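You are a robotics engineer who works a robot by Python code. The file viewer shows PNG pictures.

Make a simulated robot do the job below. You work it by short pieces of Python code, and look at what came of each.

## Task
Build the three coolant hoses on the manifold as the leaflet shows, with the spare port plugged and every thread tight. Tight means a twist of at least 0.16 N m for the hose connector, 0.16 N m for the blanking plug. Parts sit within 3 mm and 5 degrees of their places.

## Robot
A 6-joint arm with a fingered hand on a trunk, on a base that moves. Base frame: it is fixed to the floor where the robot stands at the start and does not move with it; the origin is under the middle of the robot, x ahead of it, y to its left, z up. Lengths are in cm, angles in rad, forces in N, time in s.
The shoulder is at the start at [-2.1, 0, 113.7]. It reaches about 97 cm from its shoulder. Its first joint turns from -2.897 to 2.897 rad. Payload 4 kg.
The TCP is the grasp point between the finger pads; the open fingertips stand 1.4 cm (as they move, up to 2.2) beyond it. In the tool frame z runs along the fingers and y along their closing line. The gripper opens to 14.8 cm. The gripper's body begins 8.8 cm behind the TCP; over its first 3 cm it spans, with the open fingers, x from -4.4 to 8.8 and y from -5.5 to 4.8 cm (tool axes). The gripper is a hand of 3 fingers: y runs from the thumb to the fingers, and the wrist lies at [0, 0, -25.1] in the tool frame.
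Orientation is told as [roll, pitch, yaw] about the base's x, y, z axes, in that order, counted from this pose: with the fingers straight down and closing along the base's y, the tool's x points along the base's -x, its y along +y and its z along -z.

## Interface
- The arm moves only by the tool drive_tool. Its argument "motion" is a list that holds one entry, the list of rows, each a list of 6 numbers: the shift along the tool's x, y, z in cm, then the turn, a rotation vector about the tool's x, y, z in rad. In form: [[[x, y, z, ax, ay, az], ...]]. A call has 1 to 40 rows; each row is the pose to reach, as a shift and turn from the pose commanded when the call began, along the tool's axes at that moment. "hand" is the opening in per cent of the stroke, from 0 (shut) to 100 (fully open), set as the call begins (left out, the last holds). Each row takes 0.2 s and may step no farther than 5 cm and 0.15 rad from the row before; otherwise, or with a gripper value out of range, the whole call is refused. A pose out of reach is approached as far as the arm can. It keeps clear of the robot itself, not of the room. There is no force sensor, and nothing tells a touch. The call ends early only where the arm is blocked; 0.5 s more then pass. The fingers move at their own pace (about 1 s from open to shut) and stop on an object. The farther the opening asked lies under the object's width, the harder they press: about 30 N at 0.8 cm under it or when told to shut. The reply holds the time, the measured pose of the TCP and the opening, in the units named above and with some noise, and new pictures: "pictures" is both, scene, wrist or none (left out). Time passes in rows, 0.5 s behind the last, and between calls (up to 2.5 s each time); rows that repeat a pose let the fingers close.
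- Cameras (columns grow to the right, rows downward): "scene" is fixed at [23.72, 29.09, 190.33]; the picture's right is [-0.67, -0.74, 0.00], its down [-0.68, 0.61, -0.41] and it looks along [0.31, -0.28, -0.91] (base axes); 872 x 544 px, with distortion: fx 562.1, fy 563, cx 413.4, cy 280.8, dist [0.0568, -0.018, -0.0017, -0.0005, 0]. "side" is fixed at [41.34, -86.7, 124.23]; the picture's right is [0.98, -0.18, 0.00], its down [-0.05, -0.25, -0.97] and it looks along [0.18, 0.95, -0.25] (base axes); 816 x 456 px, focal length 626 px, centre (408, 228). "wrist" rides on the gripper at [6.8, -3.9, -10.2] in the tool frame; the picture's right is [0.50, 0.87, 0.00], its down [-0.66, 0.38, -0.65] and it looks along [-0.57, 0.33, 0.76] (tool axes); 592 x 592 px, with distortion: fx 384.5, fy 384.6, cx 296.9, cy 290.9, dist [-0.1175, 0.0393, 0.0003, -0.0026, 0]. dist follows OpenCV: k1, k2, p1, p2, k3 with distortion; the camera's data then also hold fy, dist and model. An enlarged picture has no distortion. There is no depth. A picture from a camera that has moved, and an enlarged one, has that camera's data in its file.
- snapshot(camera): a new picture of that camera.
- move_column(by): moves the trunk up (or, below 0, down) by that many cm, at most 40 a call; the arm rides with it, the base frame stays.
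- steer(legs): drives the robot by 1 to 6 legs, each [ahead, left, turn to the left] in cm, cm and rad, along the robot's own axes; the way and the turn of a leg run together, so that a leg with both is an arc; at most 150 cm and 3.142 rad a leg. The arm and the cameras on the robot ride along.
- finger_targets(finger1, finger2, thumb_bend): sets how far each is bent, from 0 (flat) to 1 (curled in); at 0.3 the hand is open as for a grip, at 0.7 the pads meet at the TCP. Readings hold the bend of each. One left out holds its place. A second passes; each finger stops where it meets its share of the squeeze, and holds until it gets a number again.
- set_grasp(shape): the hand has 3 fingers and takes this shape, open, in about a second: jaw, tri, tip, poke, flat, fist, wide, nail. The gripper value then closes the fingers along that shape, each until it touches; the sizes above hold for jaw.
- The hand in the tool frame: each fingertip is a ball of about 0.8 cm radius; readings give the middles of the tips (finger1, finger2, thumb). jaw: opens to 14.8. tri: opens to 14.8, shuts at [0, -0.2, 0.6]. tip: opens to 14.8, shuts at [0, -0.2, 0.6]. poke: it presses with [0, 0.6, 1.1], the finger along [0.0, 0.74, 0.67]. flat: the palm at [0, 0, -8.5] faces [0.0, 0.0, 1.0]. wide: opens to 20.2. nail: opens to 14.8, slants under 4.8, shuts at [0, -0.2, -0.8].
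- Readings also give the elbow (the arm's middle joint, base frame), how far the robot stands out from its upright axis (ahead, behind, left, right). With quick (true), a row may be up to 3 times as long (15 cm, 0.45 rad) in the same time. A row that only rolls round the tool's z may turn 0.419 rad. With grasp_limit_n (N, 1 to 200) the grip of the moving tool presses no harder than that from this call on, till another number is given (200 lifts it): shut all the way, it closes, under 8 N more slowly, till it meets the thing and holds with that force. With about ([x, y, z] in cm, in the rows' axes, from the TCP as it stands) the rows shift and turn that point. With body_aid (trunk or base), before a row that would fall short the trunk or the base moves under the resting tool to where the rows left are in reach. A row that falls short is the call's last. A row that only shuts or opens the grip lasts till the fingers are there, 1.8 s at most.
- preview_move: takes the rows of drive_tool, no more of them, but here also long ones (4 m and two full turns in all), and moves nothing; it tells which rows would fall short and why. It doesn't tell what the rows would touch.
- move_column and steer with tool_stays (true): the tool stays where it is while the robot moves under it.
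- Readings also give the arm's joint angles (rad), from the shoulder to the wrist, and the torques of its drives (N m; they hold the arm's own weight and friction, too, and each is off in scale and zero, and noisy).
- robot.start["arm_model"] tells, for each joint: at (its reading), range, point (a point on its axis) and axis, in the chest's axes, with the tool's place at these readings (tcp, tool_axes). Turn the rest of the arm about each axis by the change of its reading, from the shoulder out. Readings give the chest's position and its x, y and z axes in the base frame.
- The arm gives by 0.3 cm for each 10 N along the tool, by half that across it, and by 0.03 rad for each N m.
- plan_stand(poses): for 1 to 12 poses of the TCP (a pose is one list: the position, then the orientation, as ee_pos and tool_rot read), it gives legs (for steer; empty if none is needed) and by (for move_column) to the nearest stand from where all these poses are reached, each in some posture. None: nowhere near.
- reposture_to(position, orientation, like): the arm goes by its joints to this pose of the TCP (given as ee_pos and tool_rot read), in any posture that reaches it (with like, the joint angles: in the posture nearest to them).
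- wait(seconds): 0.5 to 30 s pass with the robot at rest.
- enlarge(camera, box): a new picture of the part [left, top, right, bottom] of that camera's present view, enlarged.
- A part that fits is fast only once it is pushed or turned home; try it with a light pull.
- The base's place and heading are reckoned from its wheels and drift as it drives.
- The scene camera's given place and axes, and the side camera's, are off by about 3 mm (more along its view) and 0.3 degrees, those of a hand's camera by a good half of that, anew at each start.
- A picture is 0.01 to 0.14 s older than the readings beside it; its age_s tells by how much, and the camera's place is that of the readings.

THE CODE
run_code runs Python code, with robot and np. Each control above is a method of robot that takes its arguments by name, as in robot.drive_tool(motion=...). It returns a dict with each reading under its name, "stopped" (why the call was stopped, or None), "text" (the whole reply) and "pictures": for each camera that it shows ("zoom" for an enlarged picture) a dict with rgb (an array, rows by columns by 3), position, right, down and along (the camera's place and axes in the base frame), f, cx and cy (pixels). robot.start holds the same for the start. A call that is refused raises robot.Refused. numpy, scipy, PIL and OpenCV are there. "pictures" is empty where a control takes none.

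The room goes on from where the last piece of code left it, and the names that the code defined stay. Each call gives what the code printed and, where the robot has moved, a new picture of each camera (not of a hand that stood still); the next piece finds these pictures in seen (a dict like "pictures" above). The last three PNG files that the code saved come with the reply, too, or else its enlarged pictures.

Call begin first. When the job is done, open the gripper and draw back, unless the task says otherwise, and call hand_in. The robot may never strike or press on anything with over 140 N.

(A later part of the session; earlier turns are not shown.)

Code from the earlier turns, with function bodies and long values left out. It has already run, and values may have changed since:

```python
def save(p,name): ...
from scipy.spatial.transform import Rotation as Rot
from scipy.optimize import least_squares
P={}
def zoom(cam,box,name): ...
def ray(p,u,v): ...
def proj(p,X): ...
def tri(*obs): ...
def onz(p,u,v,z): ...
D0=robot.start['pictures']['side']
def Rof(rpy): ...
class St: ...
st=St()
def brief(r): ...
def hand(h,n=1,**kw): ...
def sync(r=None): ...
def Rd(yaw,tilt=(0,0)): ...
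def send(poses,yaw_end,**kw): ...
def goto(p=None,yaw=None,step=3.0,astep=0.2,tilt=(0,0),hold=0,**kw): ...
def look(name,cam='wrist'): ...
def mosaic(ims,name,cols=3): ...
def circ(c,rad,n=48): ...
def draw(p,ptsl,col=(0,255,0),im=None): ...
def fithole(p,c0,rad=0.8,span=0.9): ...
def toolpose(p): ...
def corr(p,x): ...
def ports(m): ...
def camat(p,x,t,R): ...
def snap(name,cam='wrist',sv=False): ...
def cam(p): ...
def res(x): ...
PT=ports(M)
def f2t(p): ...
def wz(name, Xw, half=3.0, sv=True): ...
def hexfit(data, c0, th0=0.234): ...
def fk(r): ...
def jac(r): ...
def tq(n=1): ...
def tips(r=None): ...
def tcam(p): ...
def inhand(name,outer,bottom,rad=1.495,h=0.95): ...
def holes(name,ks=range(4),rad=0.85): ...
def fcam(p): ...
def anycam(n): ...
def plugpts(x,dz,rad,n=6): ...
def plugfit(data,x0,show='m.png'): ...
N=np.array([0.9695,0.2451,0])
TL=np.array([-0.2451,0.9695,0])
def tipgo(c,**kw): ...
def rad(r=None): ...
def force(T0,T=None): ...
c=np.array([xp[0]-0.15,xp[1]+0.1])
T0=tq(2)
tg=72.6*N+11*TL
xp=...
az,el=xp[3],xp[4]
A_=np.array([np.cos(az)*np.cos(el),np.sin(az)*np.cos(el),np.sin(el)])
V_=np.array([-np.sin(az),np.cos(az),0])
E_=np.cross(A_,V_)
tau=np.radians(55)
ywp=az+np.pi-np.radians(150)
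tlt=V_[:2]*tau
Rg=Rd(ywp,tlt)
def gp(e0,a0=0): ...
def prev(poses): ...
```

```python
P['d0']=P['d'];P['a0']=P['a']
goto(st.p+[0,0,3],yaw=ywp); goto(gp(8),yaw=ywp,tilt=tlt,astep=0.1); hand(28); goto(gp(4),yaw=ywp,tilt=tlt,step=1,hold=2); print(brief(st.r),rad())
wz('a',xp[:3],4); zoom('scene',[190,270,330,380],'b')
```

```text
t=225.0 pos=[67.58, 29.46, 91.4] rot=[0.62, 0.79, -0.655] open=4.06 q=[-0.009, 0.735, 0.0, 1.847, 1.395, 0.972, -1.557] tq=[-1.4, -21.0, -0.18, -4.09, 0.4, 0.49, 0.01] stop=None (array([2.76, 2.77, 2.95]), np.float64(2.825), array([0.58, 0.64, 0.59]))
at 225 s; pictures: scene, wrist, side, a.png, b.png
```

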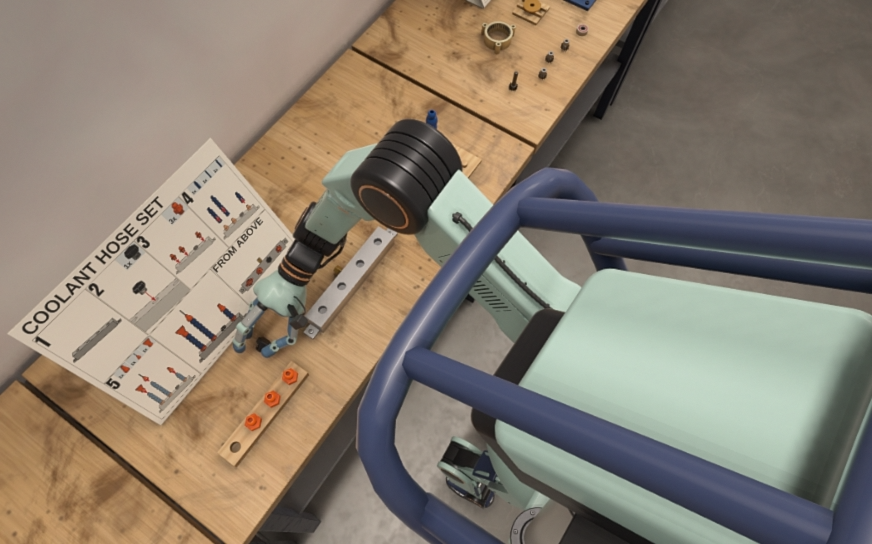

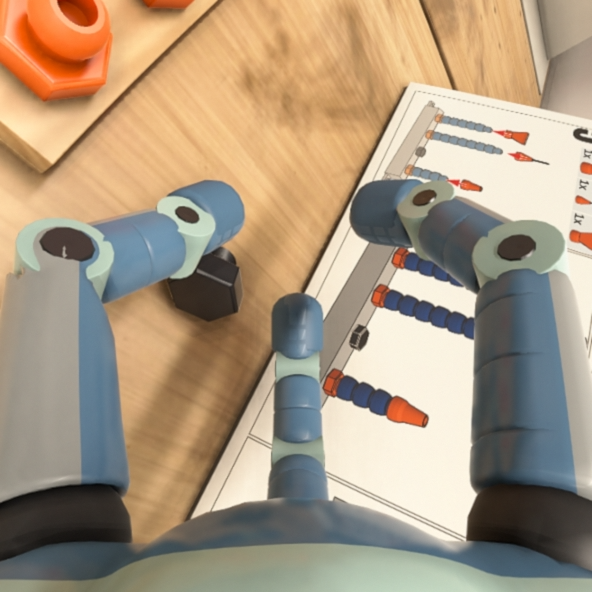

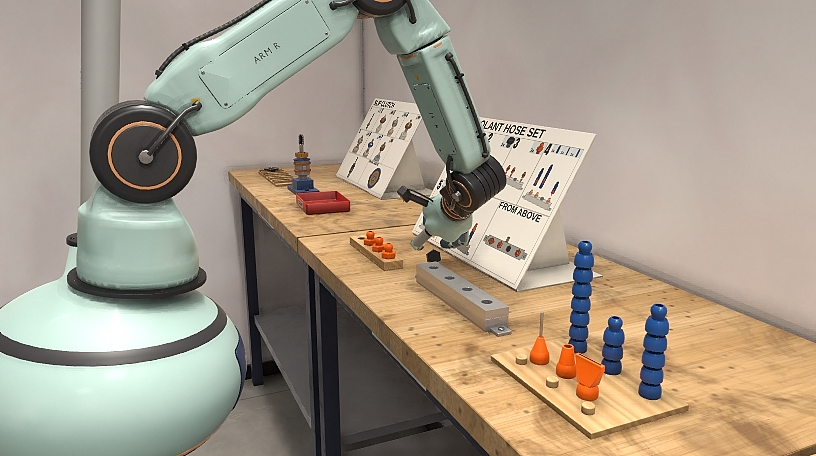

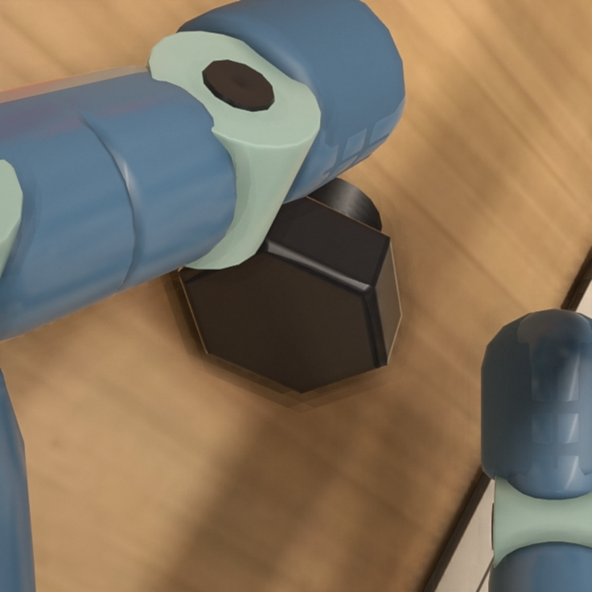

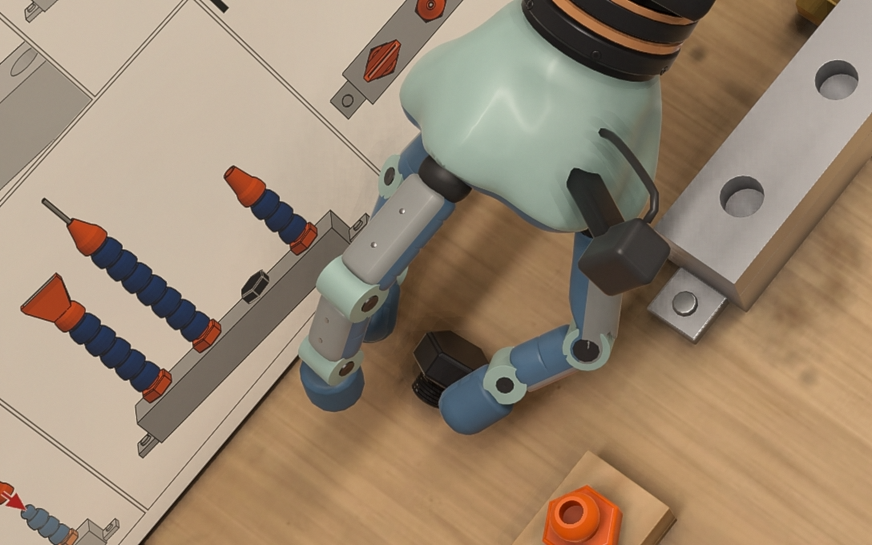

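```python
def plugshift(name,outer,bottom,x0):
    def res(d):
        x=x0.copy(); x[:3]+=d; o=[]
        for dz,uvs in((.48,outer),(-.48,bottom)):
            q=proj(cam(name),plugpts(x,dz,1.495))
            for uv in uvs:
                j=np.argmin(np.linalg.norm(q-uv,axis=1)); o.append(q[j]-uv)
        return np.concatenate(o+[d/0.03])
    s=least_squares(res,np.zeros(3)); print('shift',s.x.round(3),np.std(s.fun).round(1)); return s.x
d=plugshift('a',[(268,240),(375,290),(387,365),(301,393),(206,352),(180,276)],[(390,238),(401,316),(305,197)],xp)
xp[:3]+=d
G=lambda e0,a0=0,**k: goto(gp(e0,a0),yaw=ywp,tilt=tlt,**k)
G(3,step=0.5); T0=tq(2)
for e0 in (2.4,1.9,1.5,1.25,1.05,0.9,0.75,0.6):
    G(e0,step=0.4); F=force(T0); print(e0,st.r['ee_pos'],F.round(1))
    if np.linalg.norm(F)>2.0: break
wz('a',xp[:3],4); zoom('scene',[225,310,305,370],'b')
```

```text
shift [ 0.027 -0.011 -0.136] 4.7
2.4 [67.55, 28.76, 89.68] [-0.3 -0.1  0. ]
1.9 [67.62, 28.46, 89.26] [-0.2  0.6 -0.9]
1.5 [67.62, 28.31, 88.85] [ 0.   0.2 -0.1]
1.25 [67.74, 28.42, 88.76] [-0.2 -0.1 -0. ]
1.05 [67.59, 28.25, 88.54] [-0.1  0.  -0.1]
0.9 [67.79, 28.07, 88.44] [ 0.2 -0.4  0.3]
0.75 [67.7, 27.98, 88.44] [-0.4  1.7  2.2]
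at 231 s; pictures: scene, wrist, side, a.png, b.png
```

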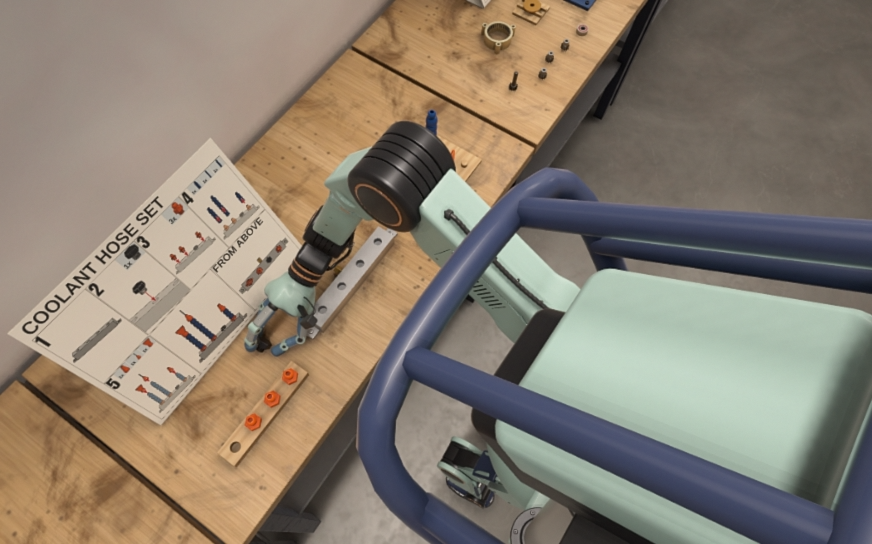

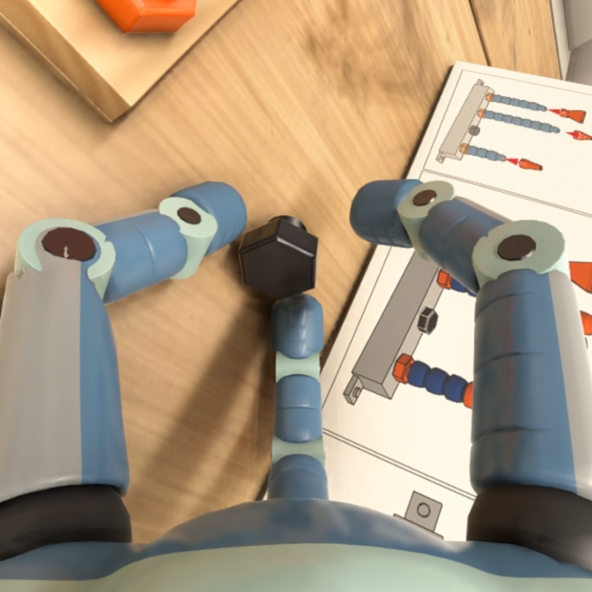

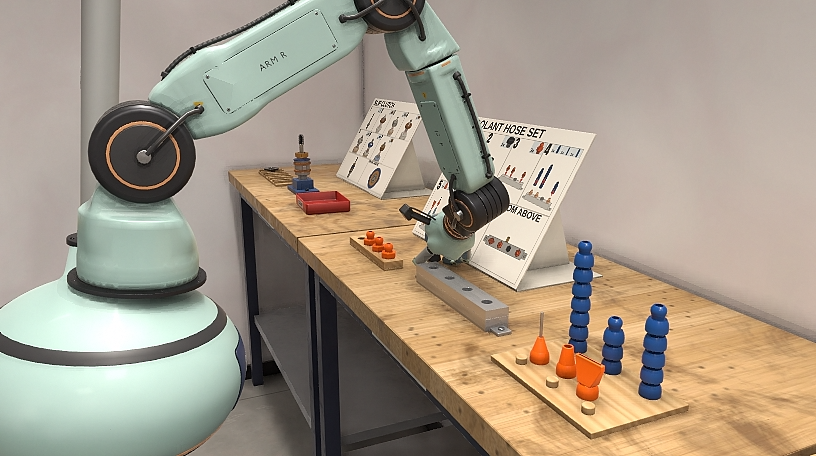

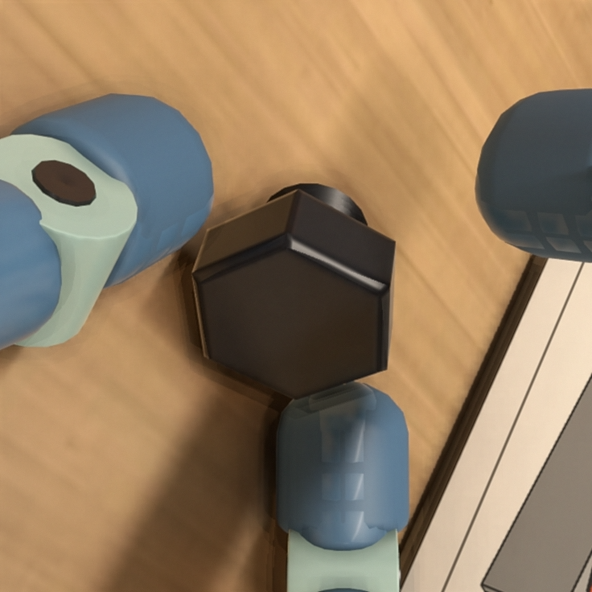

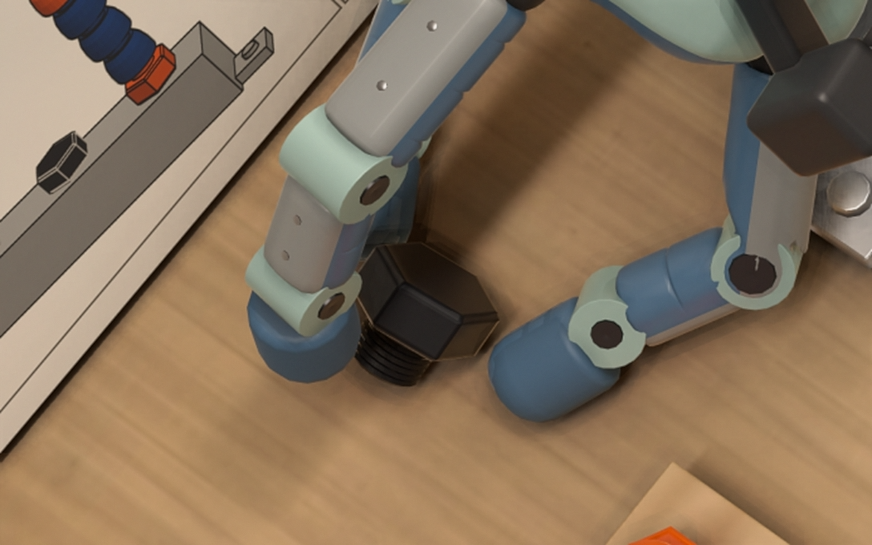

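```python
def inhand2(name,outer,bottom,x0,rad=1.5,h=0.96,zprior=None):
    def res(x):
        o=[]; Rr=Rot.from_rotvec([x[3],x[4],0]).as_matrix()
        for dz,uvs in ((-h/2,outer),(h/2,bottom)):
            a=x[5]+np.arange(6)*np.pi/3; pts=np.stack([rad*np.cos(a),rad*np.sin(a),dz+0*a],1)@Rr.T+x[:3]; q=proj(tcam(name),pts)
            for uv in uvs:
                j=np.argmin(np.linalg.norm(q-uv,axis=1)); o.append(q[j]-uv)
        if zprior is not None: o.append([(x[2]-zprior[0])/zprior[1]])
        return np.concatenate(o)
    s=least_squares(res,x0); print('hex centre in hand',s.x.round(3),np.std(s.fun).round(1)); return s.x
xi=inhand2('a',[(289,234),(390,288),(387,369),(296,398),(205,356),(192,271)],[(300,189),(395,241),(206,231)],[-0.6,-0.3,0.6,0,0,0.52])
print('expected',(st.R.T@(xp[:3]-st.p)).round(2))
Ri=Rot.from_rotvec([xi[3],xi[4],0]).as_matrix()
for t in tips(): print('tip in hex frame',(Ri.T@(t-xi[:3])).round(2))
```

```text
hex centre in hand [-0.689 -0.333  0.721 -0.059  0.117  0.53 ] 0.9
expected [-0.64 -0.37  0.65]
tip in hex frame [3.05 1.74 0.32]
tip in hex frame [-1.72  1.68 -0.18]
tip in hex frame [ 0.69 -2.44 -0.17]
at 231 s; pictures: none, as the robot has not moved
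```

```python
hand(0,grasp_limit_n=5); hand(0,n=4); print(st.r['opening'],rad(),tips(),force(T0).round(1))
wz('b',xp[:3],4)
goto(st.p+[0,0,0.6],yaw=ywp,tilt=tlt,step=0.15,hold=2); print(st.r['opening'],rad(),tips(),force(T0).round(1))
wz('a',xp[:3]+[0,0,0.6],4); zoom('scene',[225,310,305,370],'c')
```

```text
2.39 (array([1.39, 2.11, 2.19]), np.float64(1.898), array([0.55, 0.52, 0.6 ])) [[ 1.21  0.69  0.55]
 [-1.77  1.15  0.52]
 [-0.02 -2.19  0.6 ]] [ 0.1 -0.   0.4]
2.39 (array([1.39, 2.11, 2.19]), np.float64(1.898), array([0.55, 0.52, 0.6 ])) [[ 1.21  0.69  0.55]
 [-1.77  1.15  0.52]
 [-0.02 -2.19  0.6 ]] [ 0.1  0.5 -0.5]
at 234 s; pictures: scene, wrist, side, b.png, a.png, c.png
```

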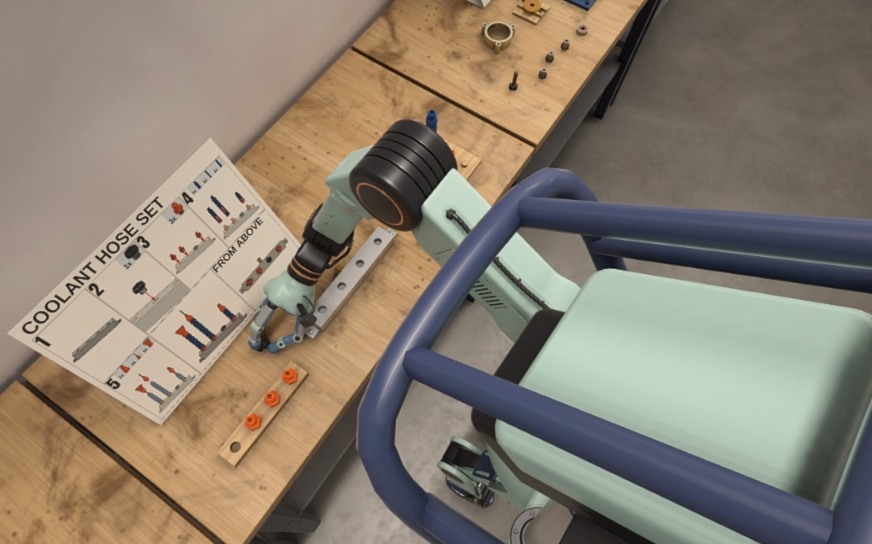

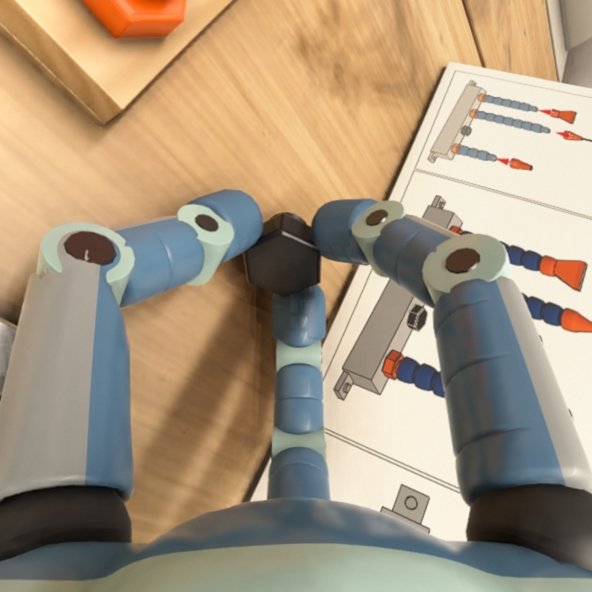

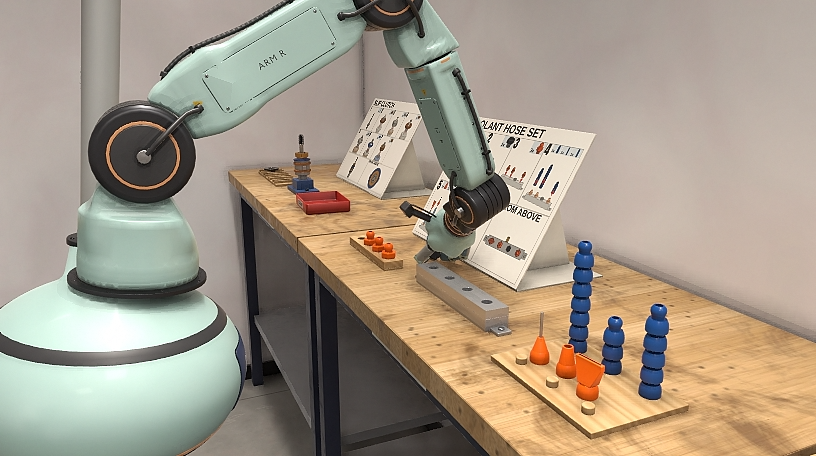

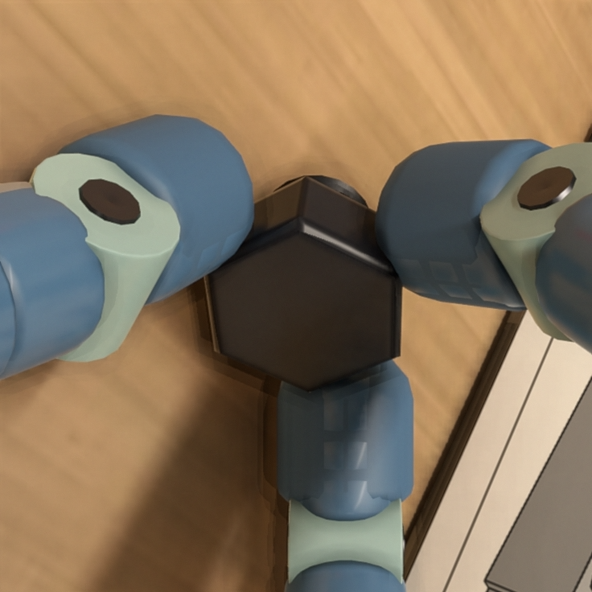

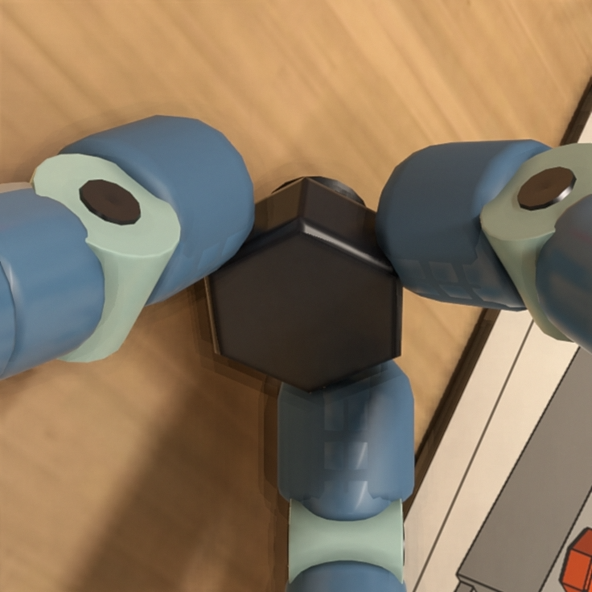

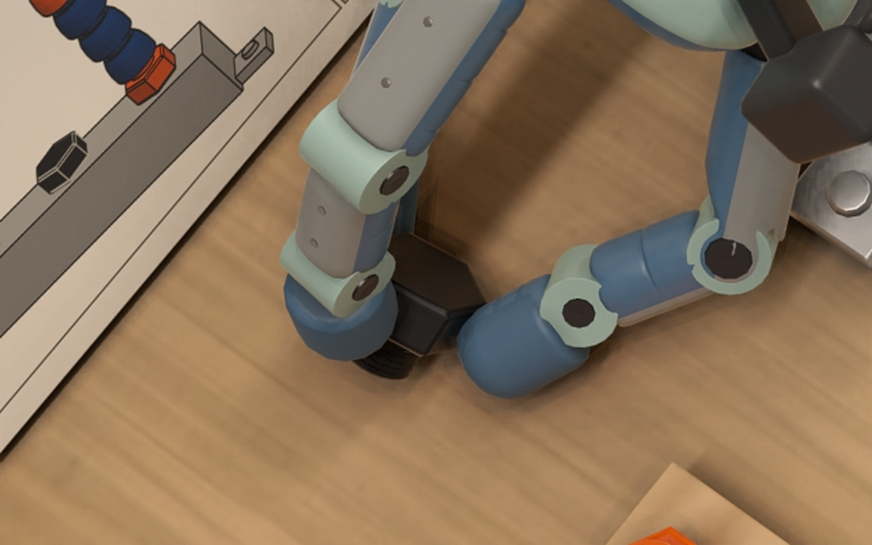

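```python
xi=inhand2('a',[(303,221),(402,282),(400,356),(309,391),(218,353),(210,273)],[(306,177)],[-0.5,-0.3,0.6,0,0.1,0.52],zprior=(0.7,0.1))
Ri=Rot.from_rotvec([xi[3],xi[4],0]).as_matrix(); axt=Ri[:,2]
C0=st.p+st.R@xi[:3]; print(C0)
# final tilt so that the plug axis is vertical
sol=least_squares(lambda t:(Rd(ywp,t)@axt)[:2],[0,0]); tf=sol.x; print(tf)
L=[]
for s in np.linspace(0,1,16)[1:]:
    R=Rd(ywp,tlt*(1-s)+tf*s); C=C0+np.array([0,0,(88.4-C0[2])*min(1,2*s)]); L.append((C-R@xi[:3],R))
r=send(L+[L[-1]],ywp); print(brief(r),rad())
wz('a',C,4); zoom('side',[400,225,470,275],'c')
```

```text
hex centre in hand [-0.559 -0.224  0.817 -0.008  0.094  0.52 ] 3.0
[67.79069667 28.42295124 87.9594021 ]
[-0.07956698 -0.05028533]
t=237.7 pos=[67.45, 29.06, 89.15] rot=[-0.014, -0.093, -0.915] open=2.52 q=[-0.426, 0.686, 0.0, 1.607, -0.208, 0.766, 0.171] tq=[-2.28, -21.09, -0.06, -5.7, 0.06, -0.09, -0.04] stop=None (array([1.39, 2.09, 2.19]), np.float64(1.891), array([0.55, 0.54, 0.6 ]))
at 238 s; pictures: scene, wrist, side, a.png, c.png
```

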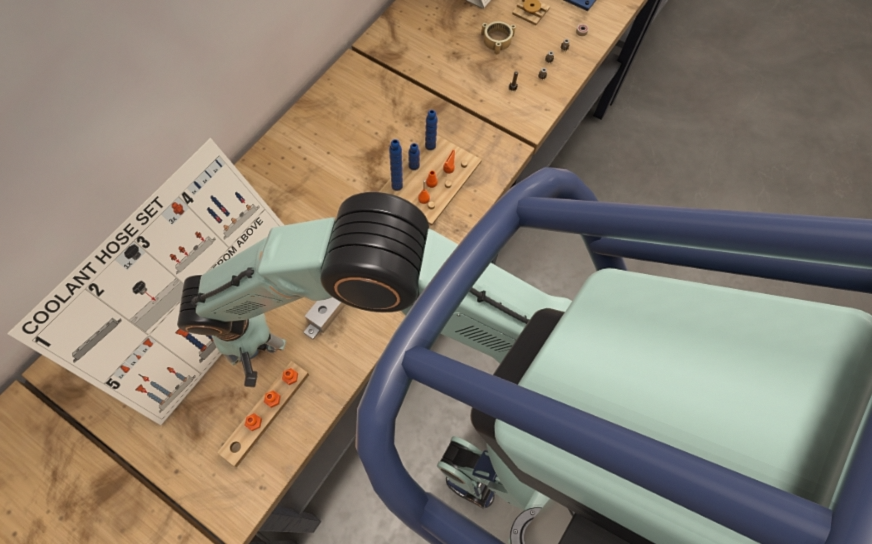

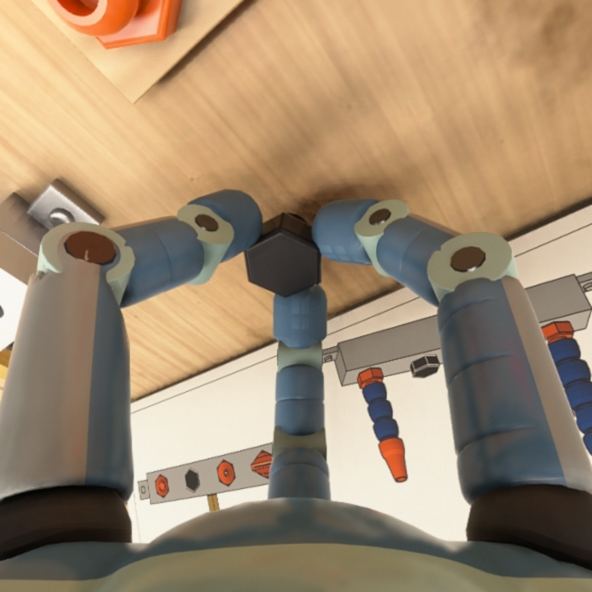

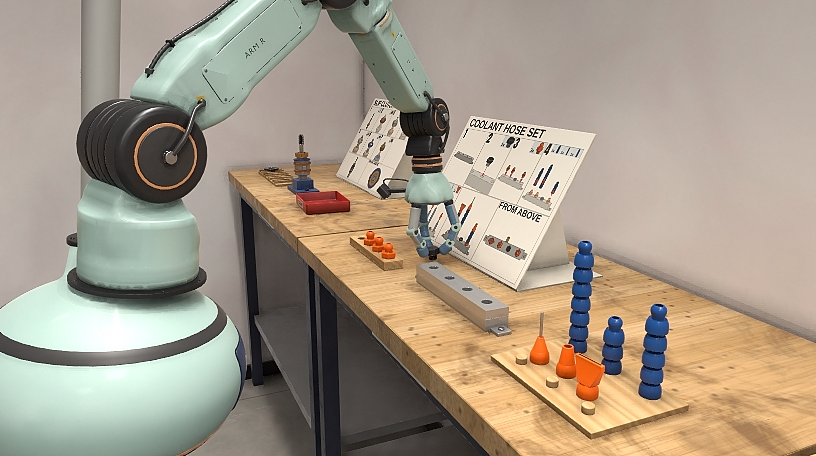

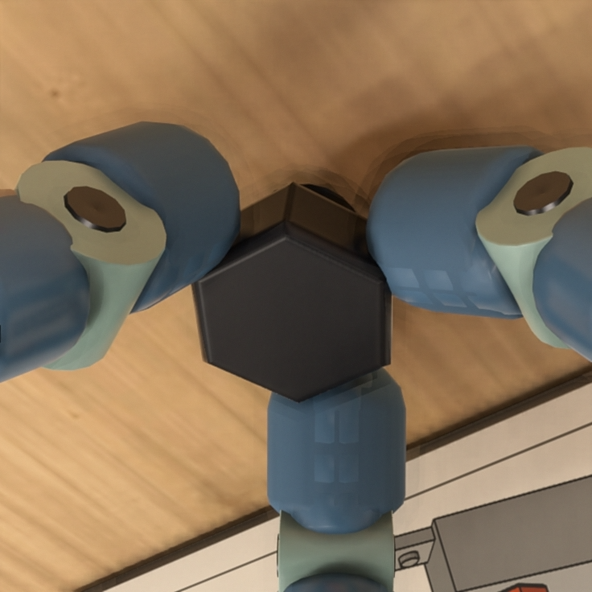

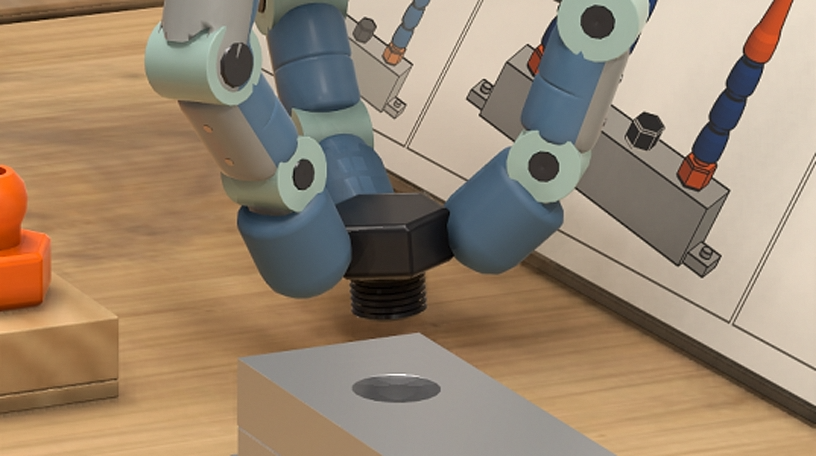

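```python
p0=st.p.copy(); goto(p0-[0,0,0.2],yaw=ywp,tilt=tf); T0=tq(2)
for dz in np.arange(0.35,1.2,0.1):
    goto(p0-[0,0,dz],yaw=ywp,tilt=tf); F=force(T0); print(round(dz,2),st.r['ee_pos'],F.round(1))
    if F[2]>1.3: break
Cst=st.p+st.R@xi[:3]; print(Cst)
hand(21); hand(30,n=2); zoom('side',[400,225,470,275],'c')
goto(st.p+[0,0,2],yaw=ywp,tilt=tf,step=0.7); goto([Cst[0],Cst[1],91.5],yaw=ywp,hold=2); wz('a',Cst,3.5)
goto(yaw=ywp+2*np.pi/3,astep=0.3,hold=2); wz('d',Cst,3.5)
```

```text
0.35 [67.54, 29.02, 88.71] [-0.   0.1  0.5]
0.45 [67.53, 28.98, 88.81] [-0.1  0.1  0. ]
0.55 [67.47, 28.97, 88.54] [ 0.2 -0.1 -0.5]
0.65 [67.64, 28.87, 88.66] [0.1 0.2 0.6]
0.75 [67.51, 28.88, 88.45] [ 0.1  0.1 -0.5]
0.85 [67.51, 28.91, 88.37] [ 0.7 -0.2  0.4]
0.95 [67.52, 28.93, 88.33] [0.2 0.2 1.6]
[67.79069667 28.42295124 87.45      ]
at 248 s; pictures: scene, wrist, side, c.png, a.png, d.png
```

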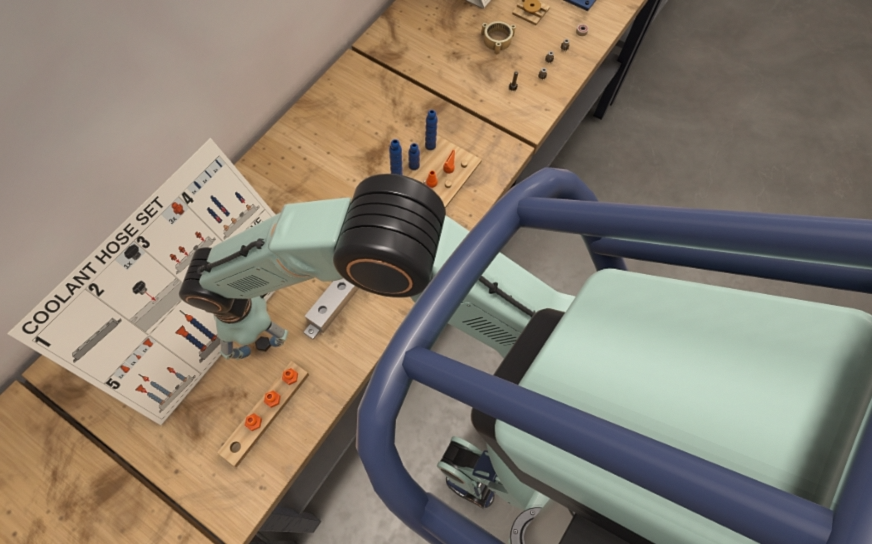

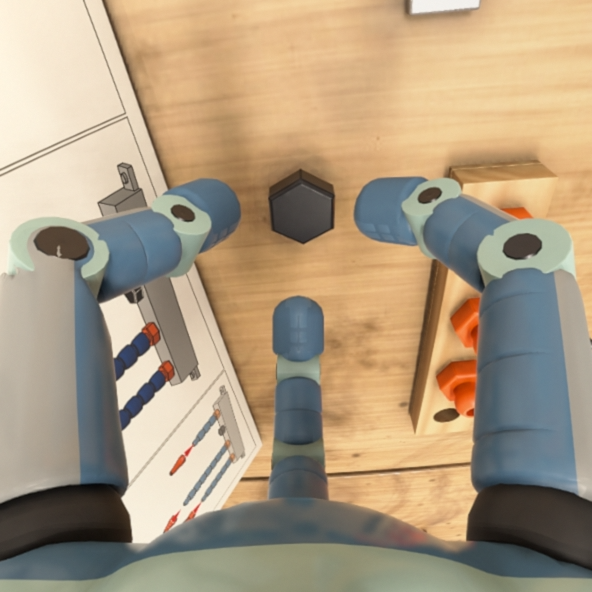

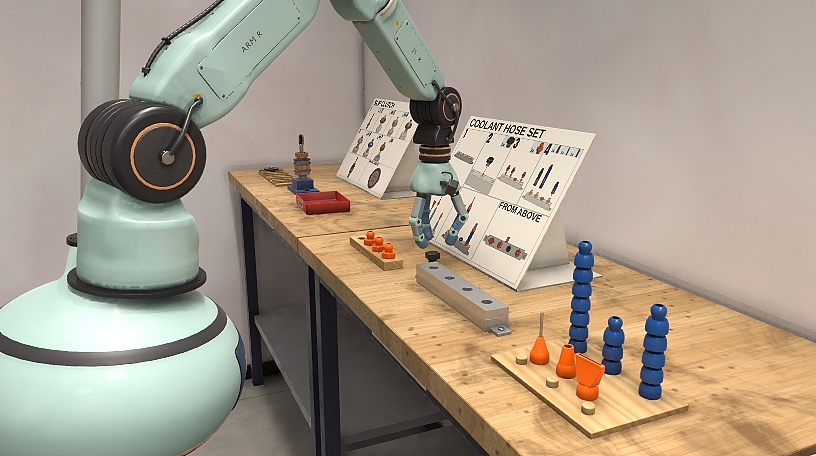

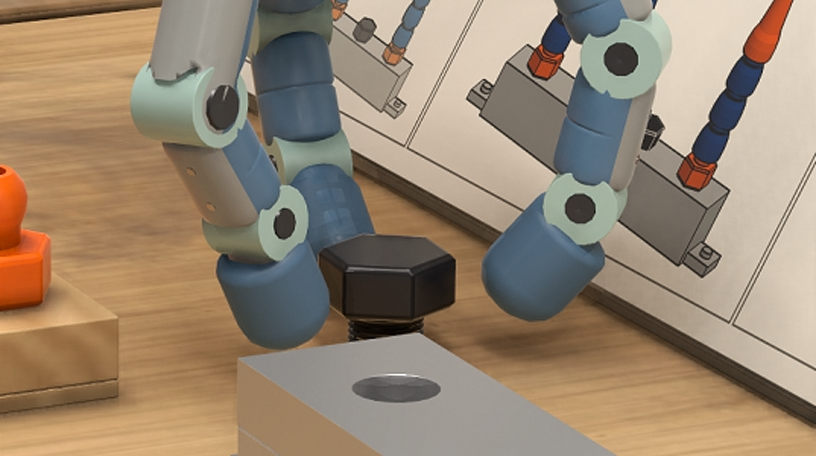

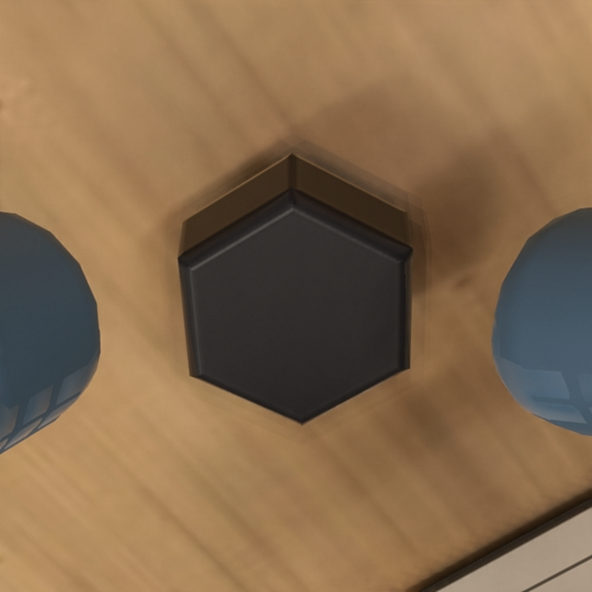

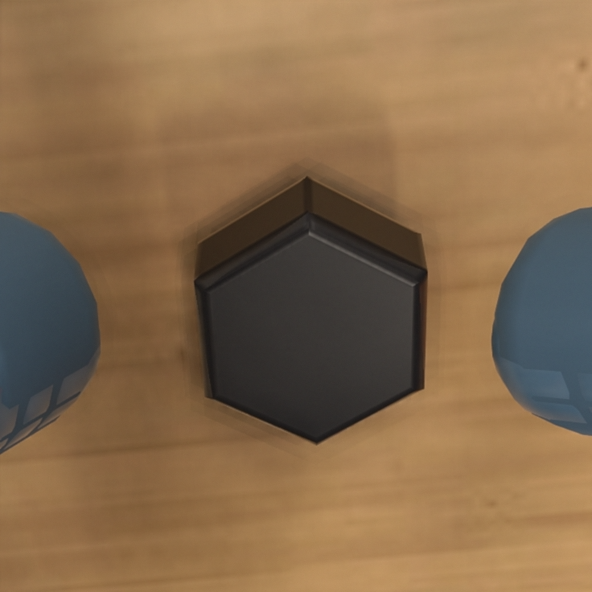

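```python
x=hexfit([('a','o',[(293,188),(413,249),(410,368),(303,424),(190,376),(178,259)]),('a','b',[(292,153),(408,212),(184,222)]),('d','o',[(309,212),(427,271),(424,388),(317,444),(207,397),(195,281)]),('d','b',[(307,177),(422,233),(199,245)])],[67.8,28.4,88.2],th0=0.1)
# fingers on the drawn corners: yaw = corner angle + 90 deg (mod 60)
def gripyaw(th,near): 
    y=th+np.pi/2; return y+np.pi/3*round((near-y)/(np.pi/3))
yg=gripyaw(x[2],1.2); zc=(x[3]+x[5])/2; print(yg,zc)
goto([x[0],x[1],90.5],yaw=yg); hand(25); goto([x[0],x[1],zc+0.62],step=0.6,hold=1)
hand(0,grasp_limit_n=8); hand(0,n=4); print(st.r['opening'],rad())
goto(st.p+[0,0,0.6],step=0.2,hold=2); wz('a',st.p-[0,0,.5],3.5); print(st.r['opening'],rad()); zoom('side',[400,225,470,275],'c')
```

```text
['b', 'o'] [67.601 28.506 -0.36  87.136  1.506 88.064  1.505] 1.8
1.2106828362416344 87.59998305014977
2.21 (array([1.73, 2.04, 1.86]), np.float64(1.877), array([0.66, 0.63, 0.59]))
2.21 (array([1.73, 2.04, 1.86]), np.float64(1.877), array([0.66, 0.63, 0.59]))
at 254 s; pictures: scene, wrist, side, a.png, c.png
```

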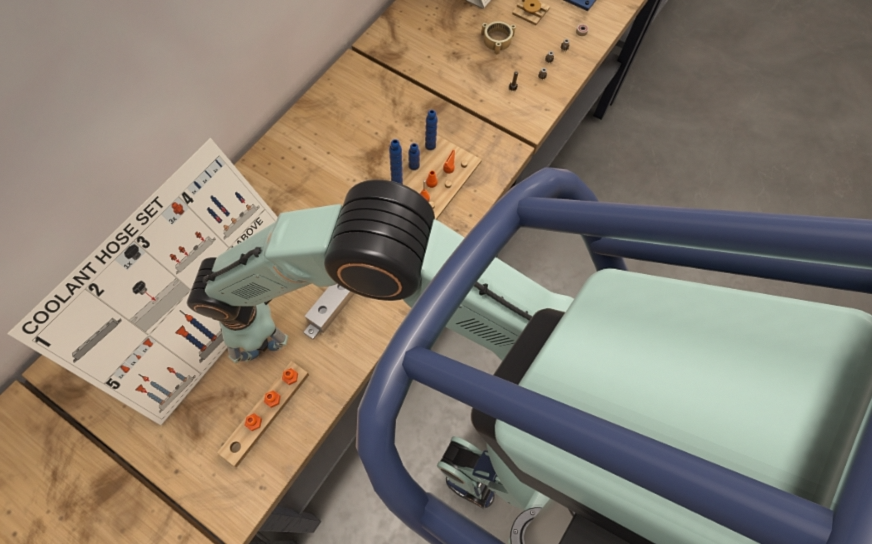

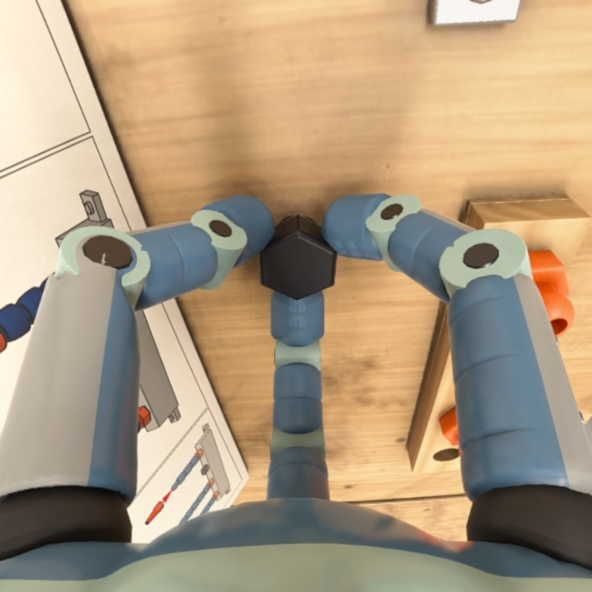

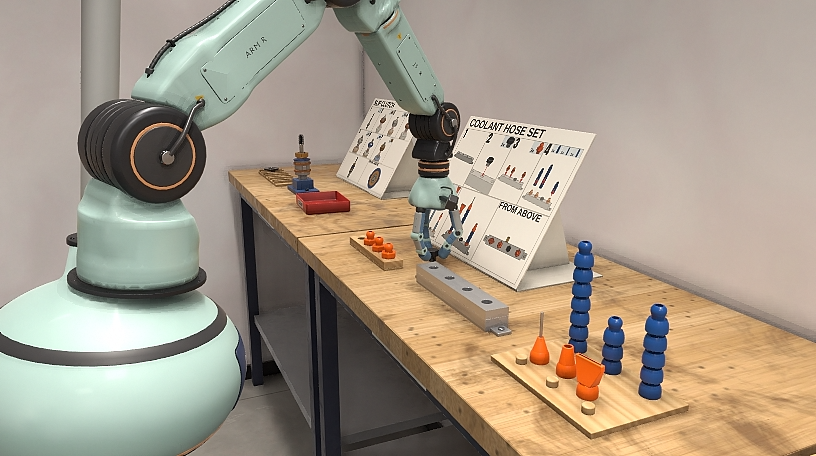

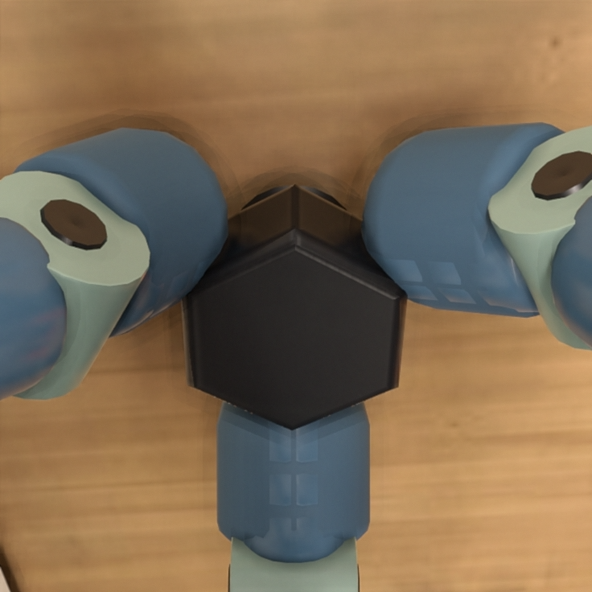

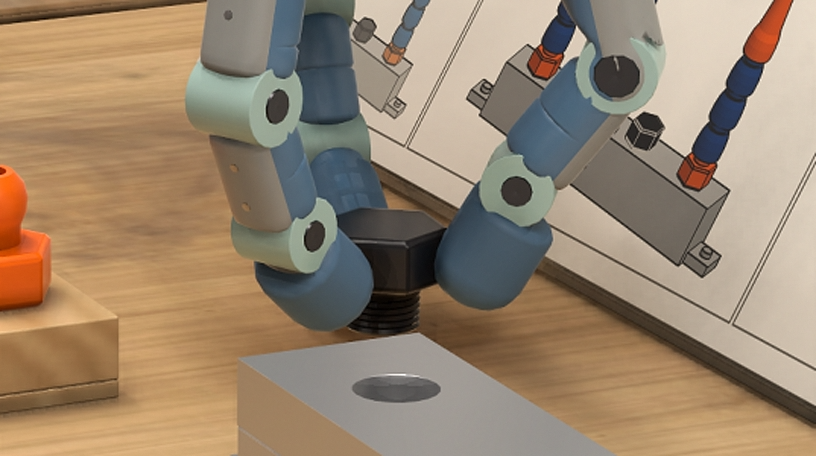

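```python
xi=inhand2('a',[(296,228),(407,296),(399,387),(293,430),(190,387),(183,298)],[(295,184)],[0,0,0.6,0,0,0.52],zprior=(0.6,0.05))
goto([st.p[0],st.p[1],92.6],step=1); goto([PT[2][0],PT[2][1],92.6],yaw=1.45,step=1.5); goto([PT[2][0],PT[2][1],96.0],step=1,hold=2); print(brief(st.r),rad())
wz('a',st.p-[0,0,3.0],5); holes('a',[2]); wz('b',st.p-[0,0,.5],3.5)
```

```text
hex centre in hand [-0.224  0.131  0.524  0.024  0.024  0.532] 3.4
t=260.2 pos=[67.86, 4.13, 96.03] rot=[0.007, 0.004, 1.453] open=2.31 q=[0.084, 0.356, 0.0, 1.965, 0.012, 0.705, -2.866] tq=[-0.72, -16.4, -0.04, -5.93, 0.03, -0.16, -0.05] stop=None (array([1.86, 2.04, 1.82]), np.float64(1.909), array([0.58, 0.63, 0.52]))
port 2 [-0.088 -0.01   0.   ] 0.851 19.9
at 260 s; pictures: scene, wrist, side, a.png, h.png, b.png
```

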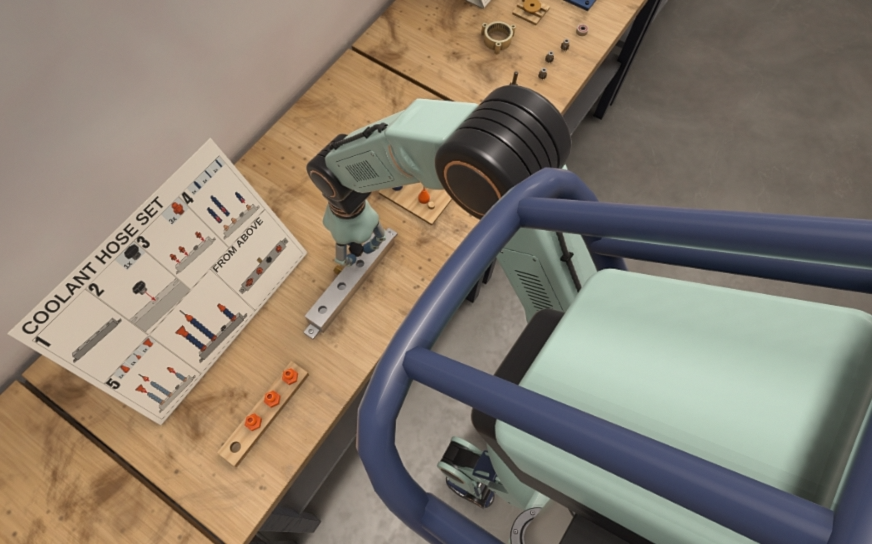

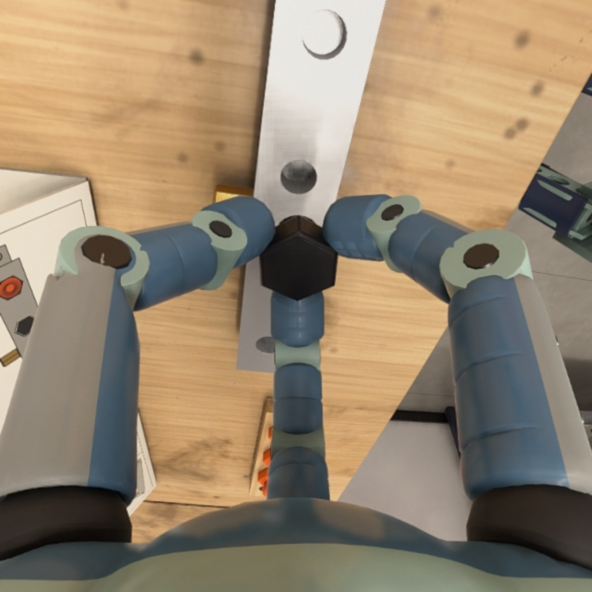

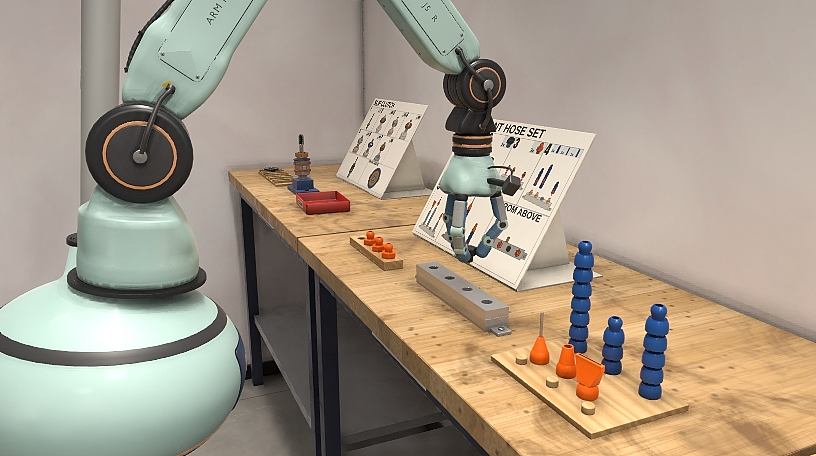

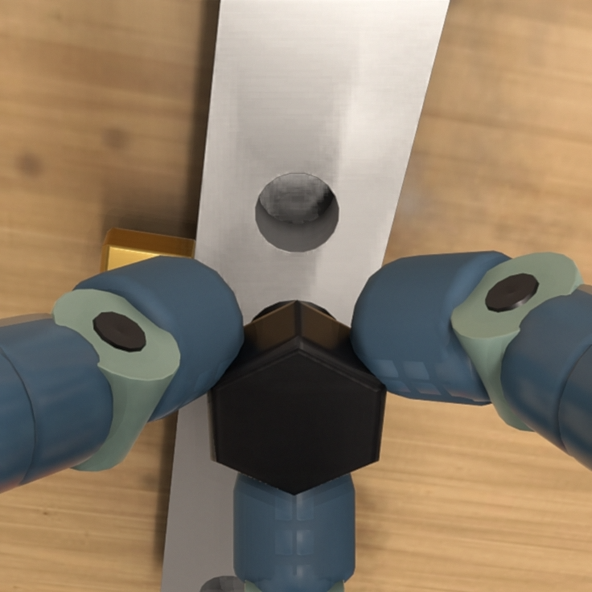

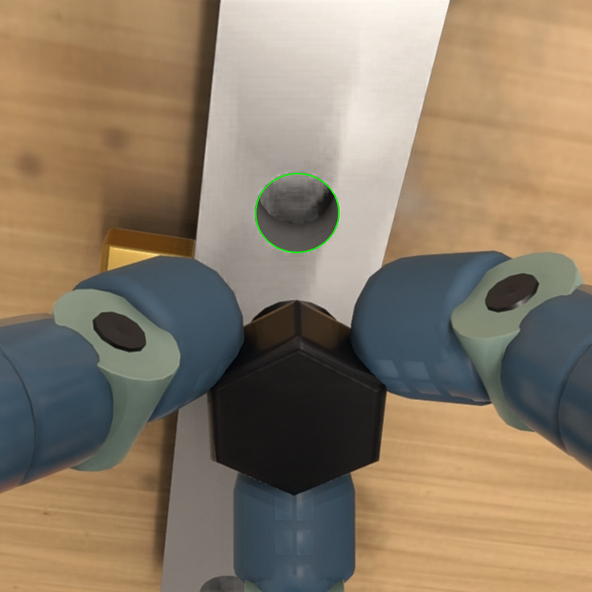

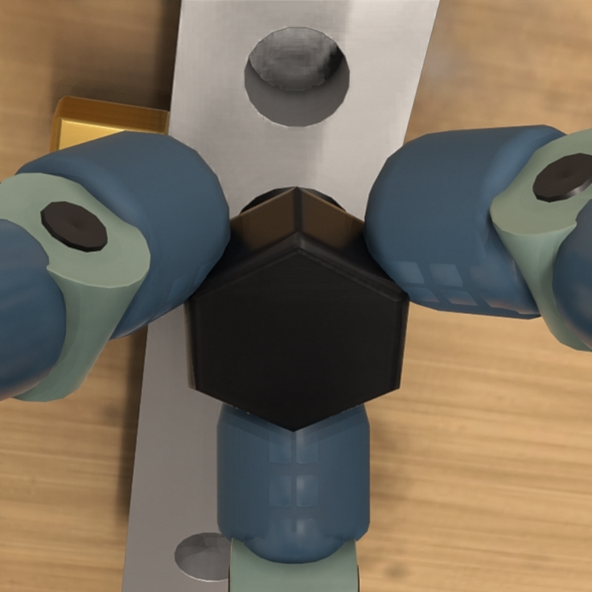

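```python
xi=inhand2('b',[(299,232),(410,298),(400,388),(295,431),(193,389)],[(297,187)],[0,0,0.6,0,0,0.52],zprior=(0.6,0.05))
def over(P3,yaw,z,off,**k):
    R=Rd(yaw); o=R@np.array([off[0],off[1],0]); return goto([P3[0]-o[0],P3[1]-o[1],z],yaw=yaw,**k)
off=np.array([-0.2,0.12])
over(PT[2],1.45,92.0,off,step=1)
uv=proj(fcam(D0),PT[2]); box=[uv[0]-30,uv[1]-24,uv[0]+30,uv[1]+10]
over(PT[2],-0.79,92.0,off,hold=2); zoom('side',box,'s1')
over(PT[2],-0.79-np.pi,92.0,off,hold=2); zoom('side',box,'s2')
over(PT[2],1.45,92.0,off,hold=2); zoom('side',box,'s3'); print(brief(st.r),rad())
```

```text
hex centre in hand [-0.243  0.18   0.559 -0.003  0.025  0.535] 2.3
t=279.4 pos=[67.86, 4.06, 91.97] rot=[0.004, 0.004, 1.449] open=2.31 q=[0.087, 0.436, 0.0, 1.986, 0.016, 0.602, -2.868] tq=[-0.77, -17.48, -0.06, -4.93, 0.09, -0.24, -0.04] stop=None (array([1.8 , 2.02, 1.78]), np.float64(1.867), array([0.64, 0.53, 0.49]))
at 279 s; pictures: scene, wrist, side, s1.png, s2.png, s3.png
```

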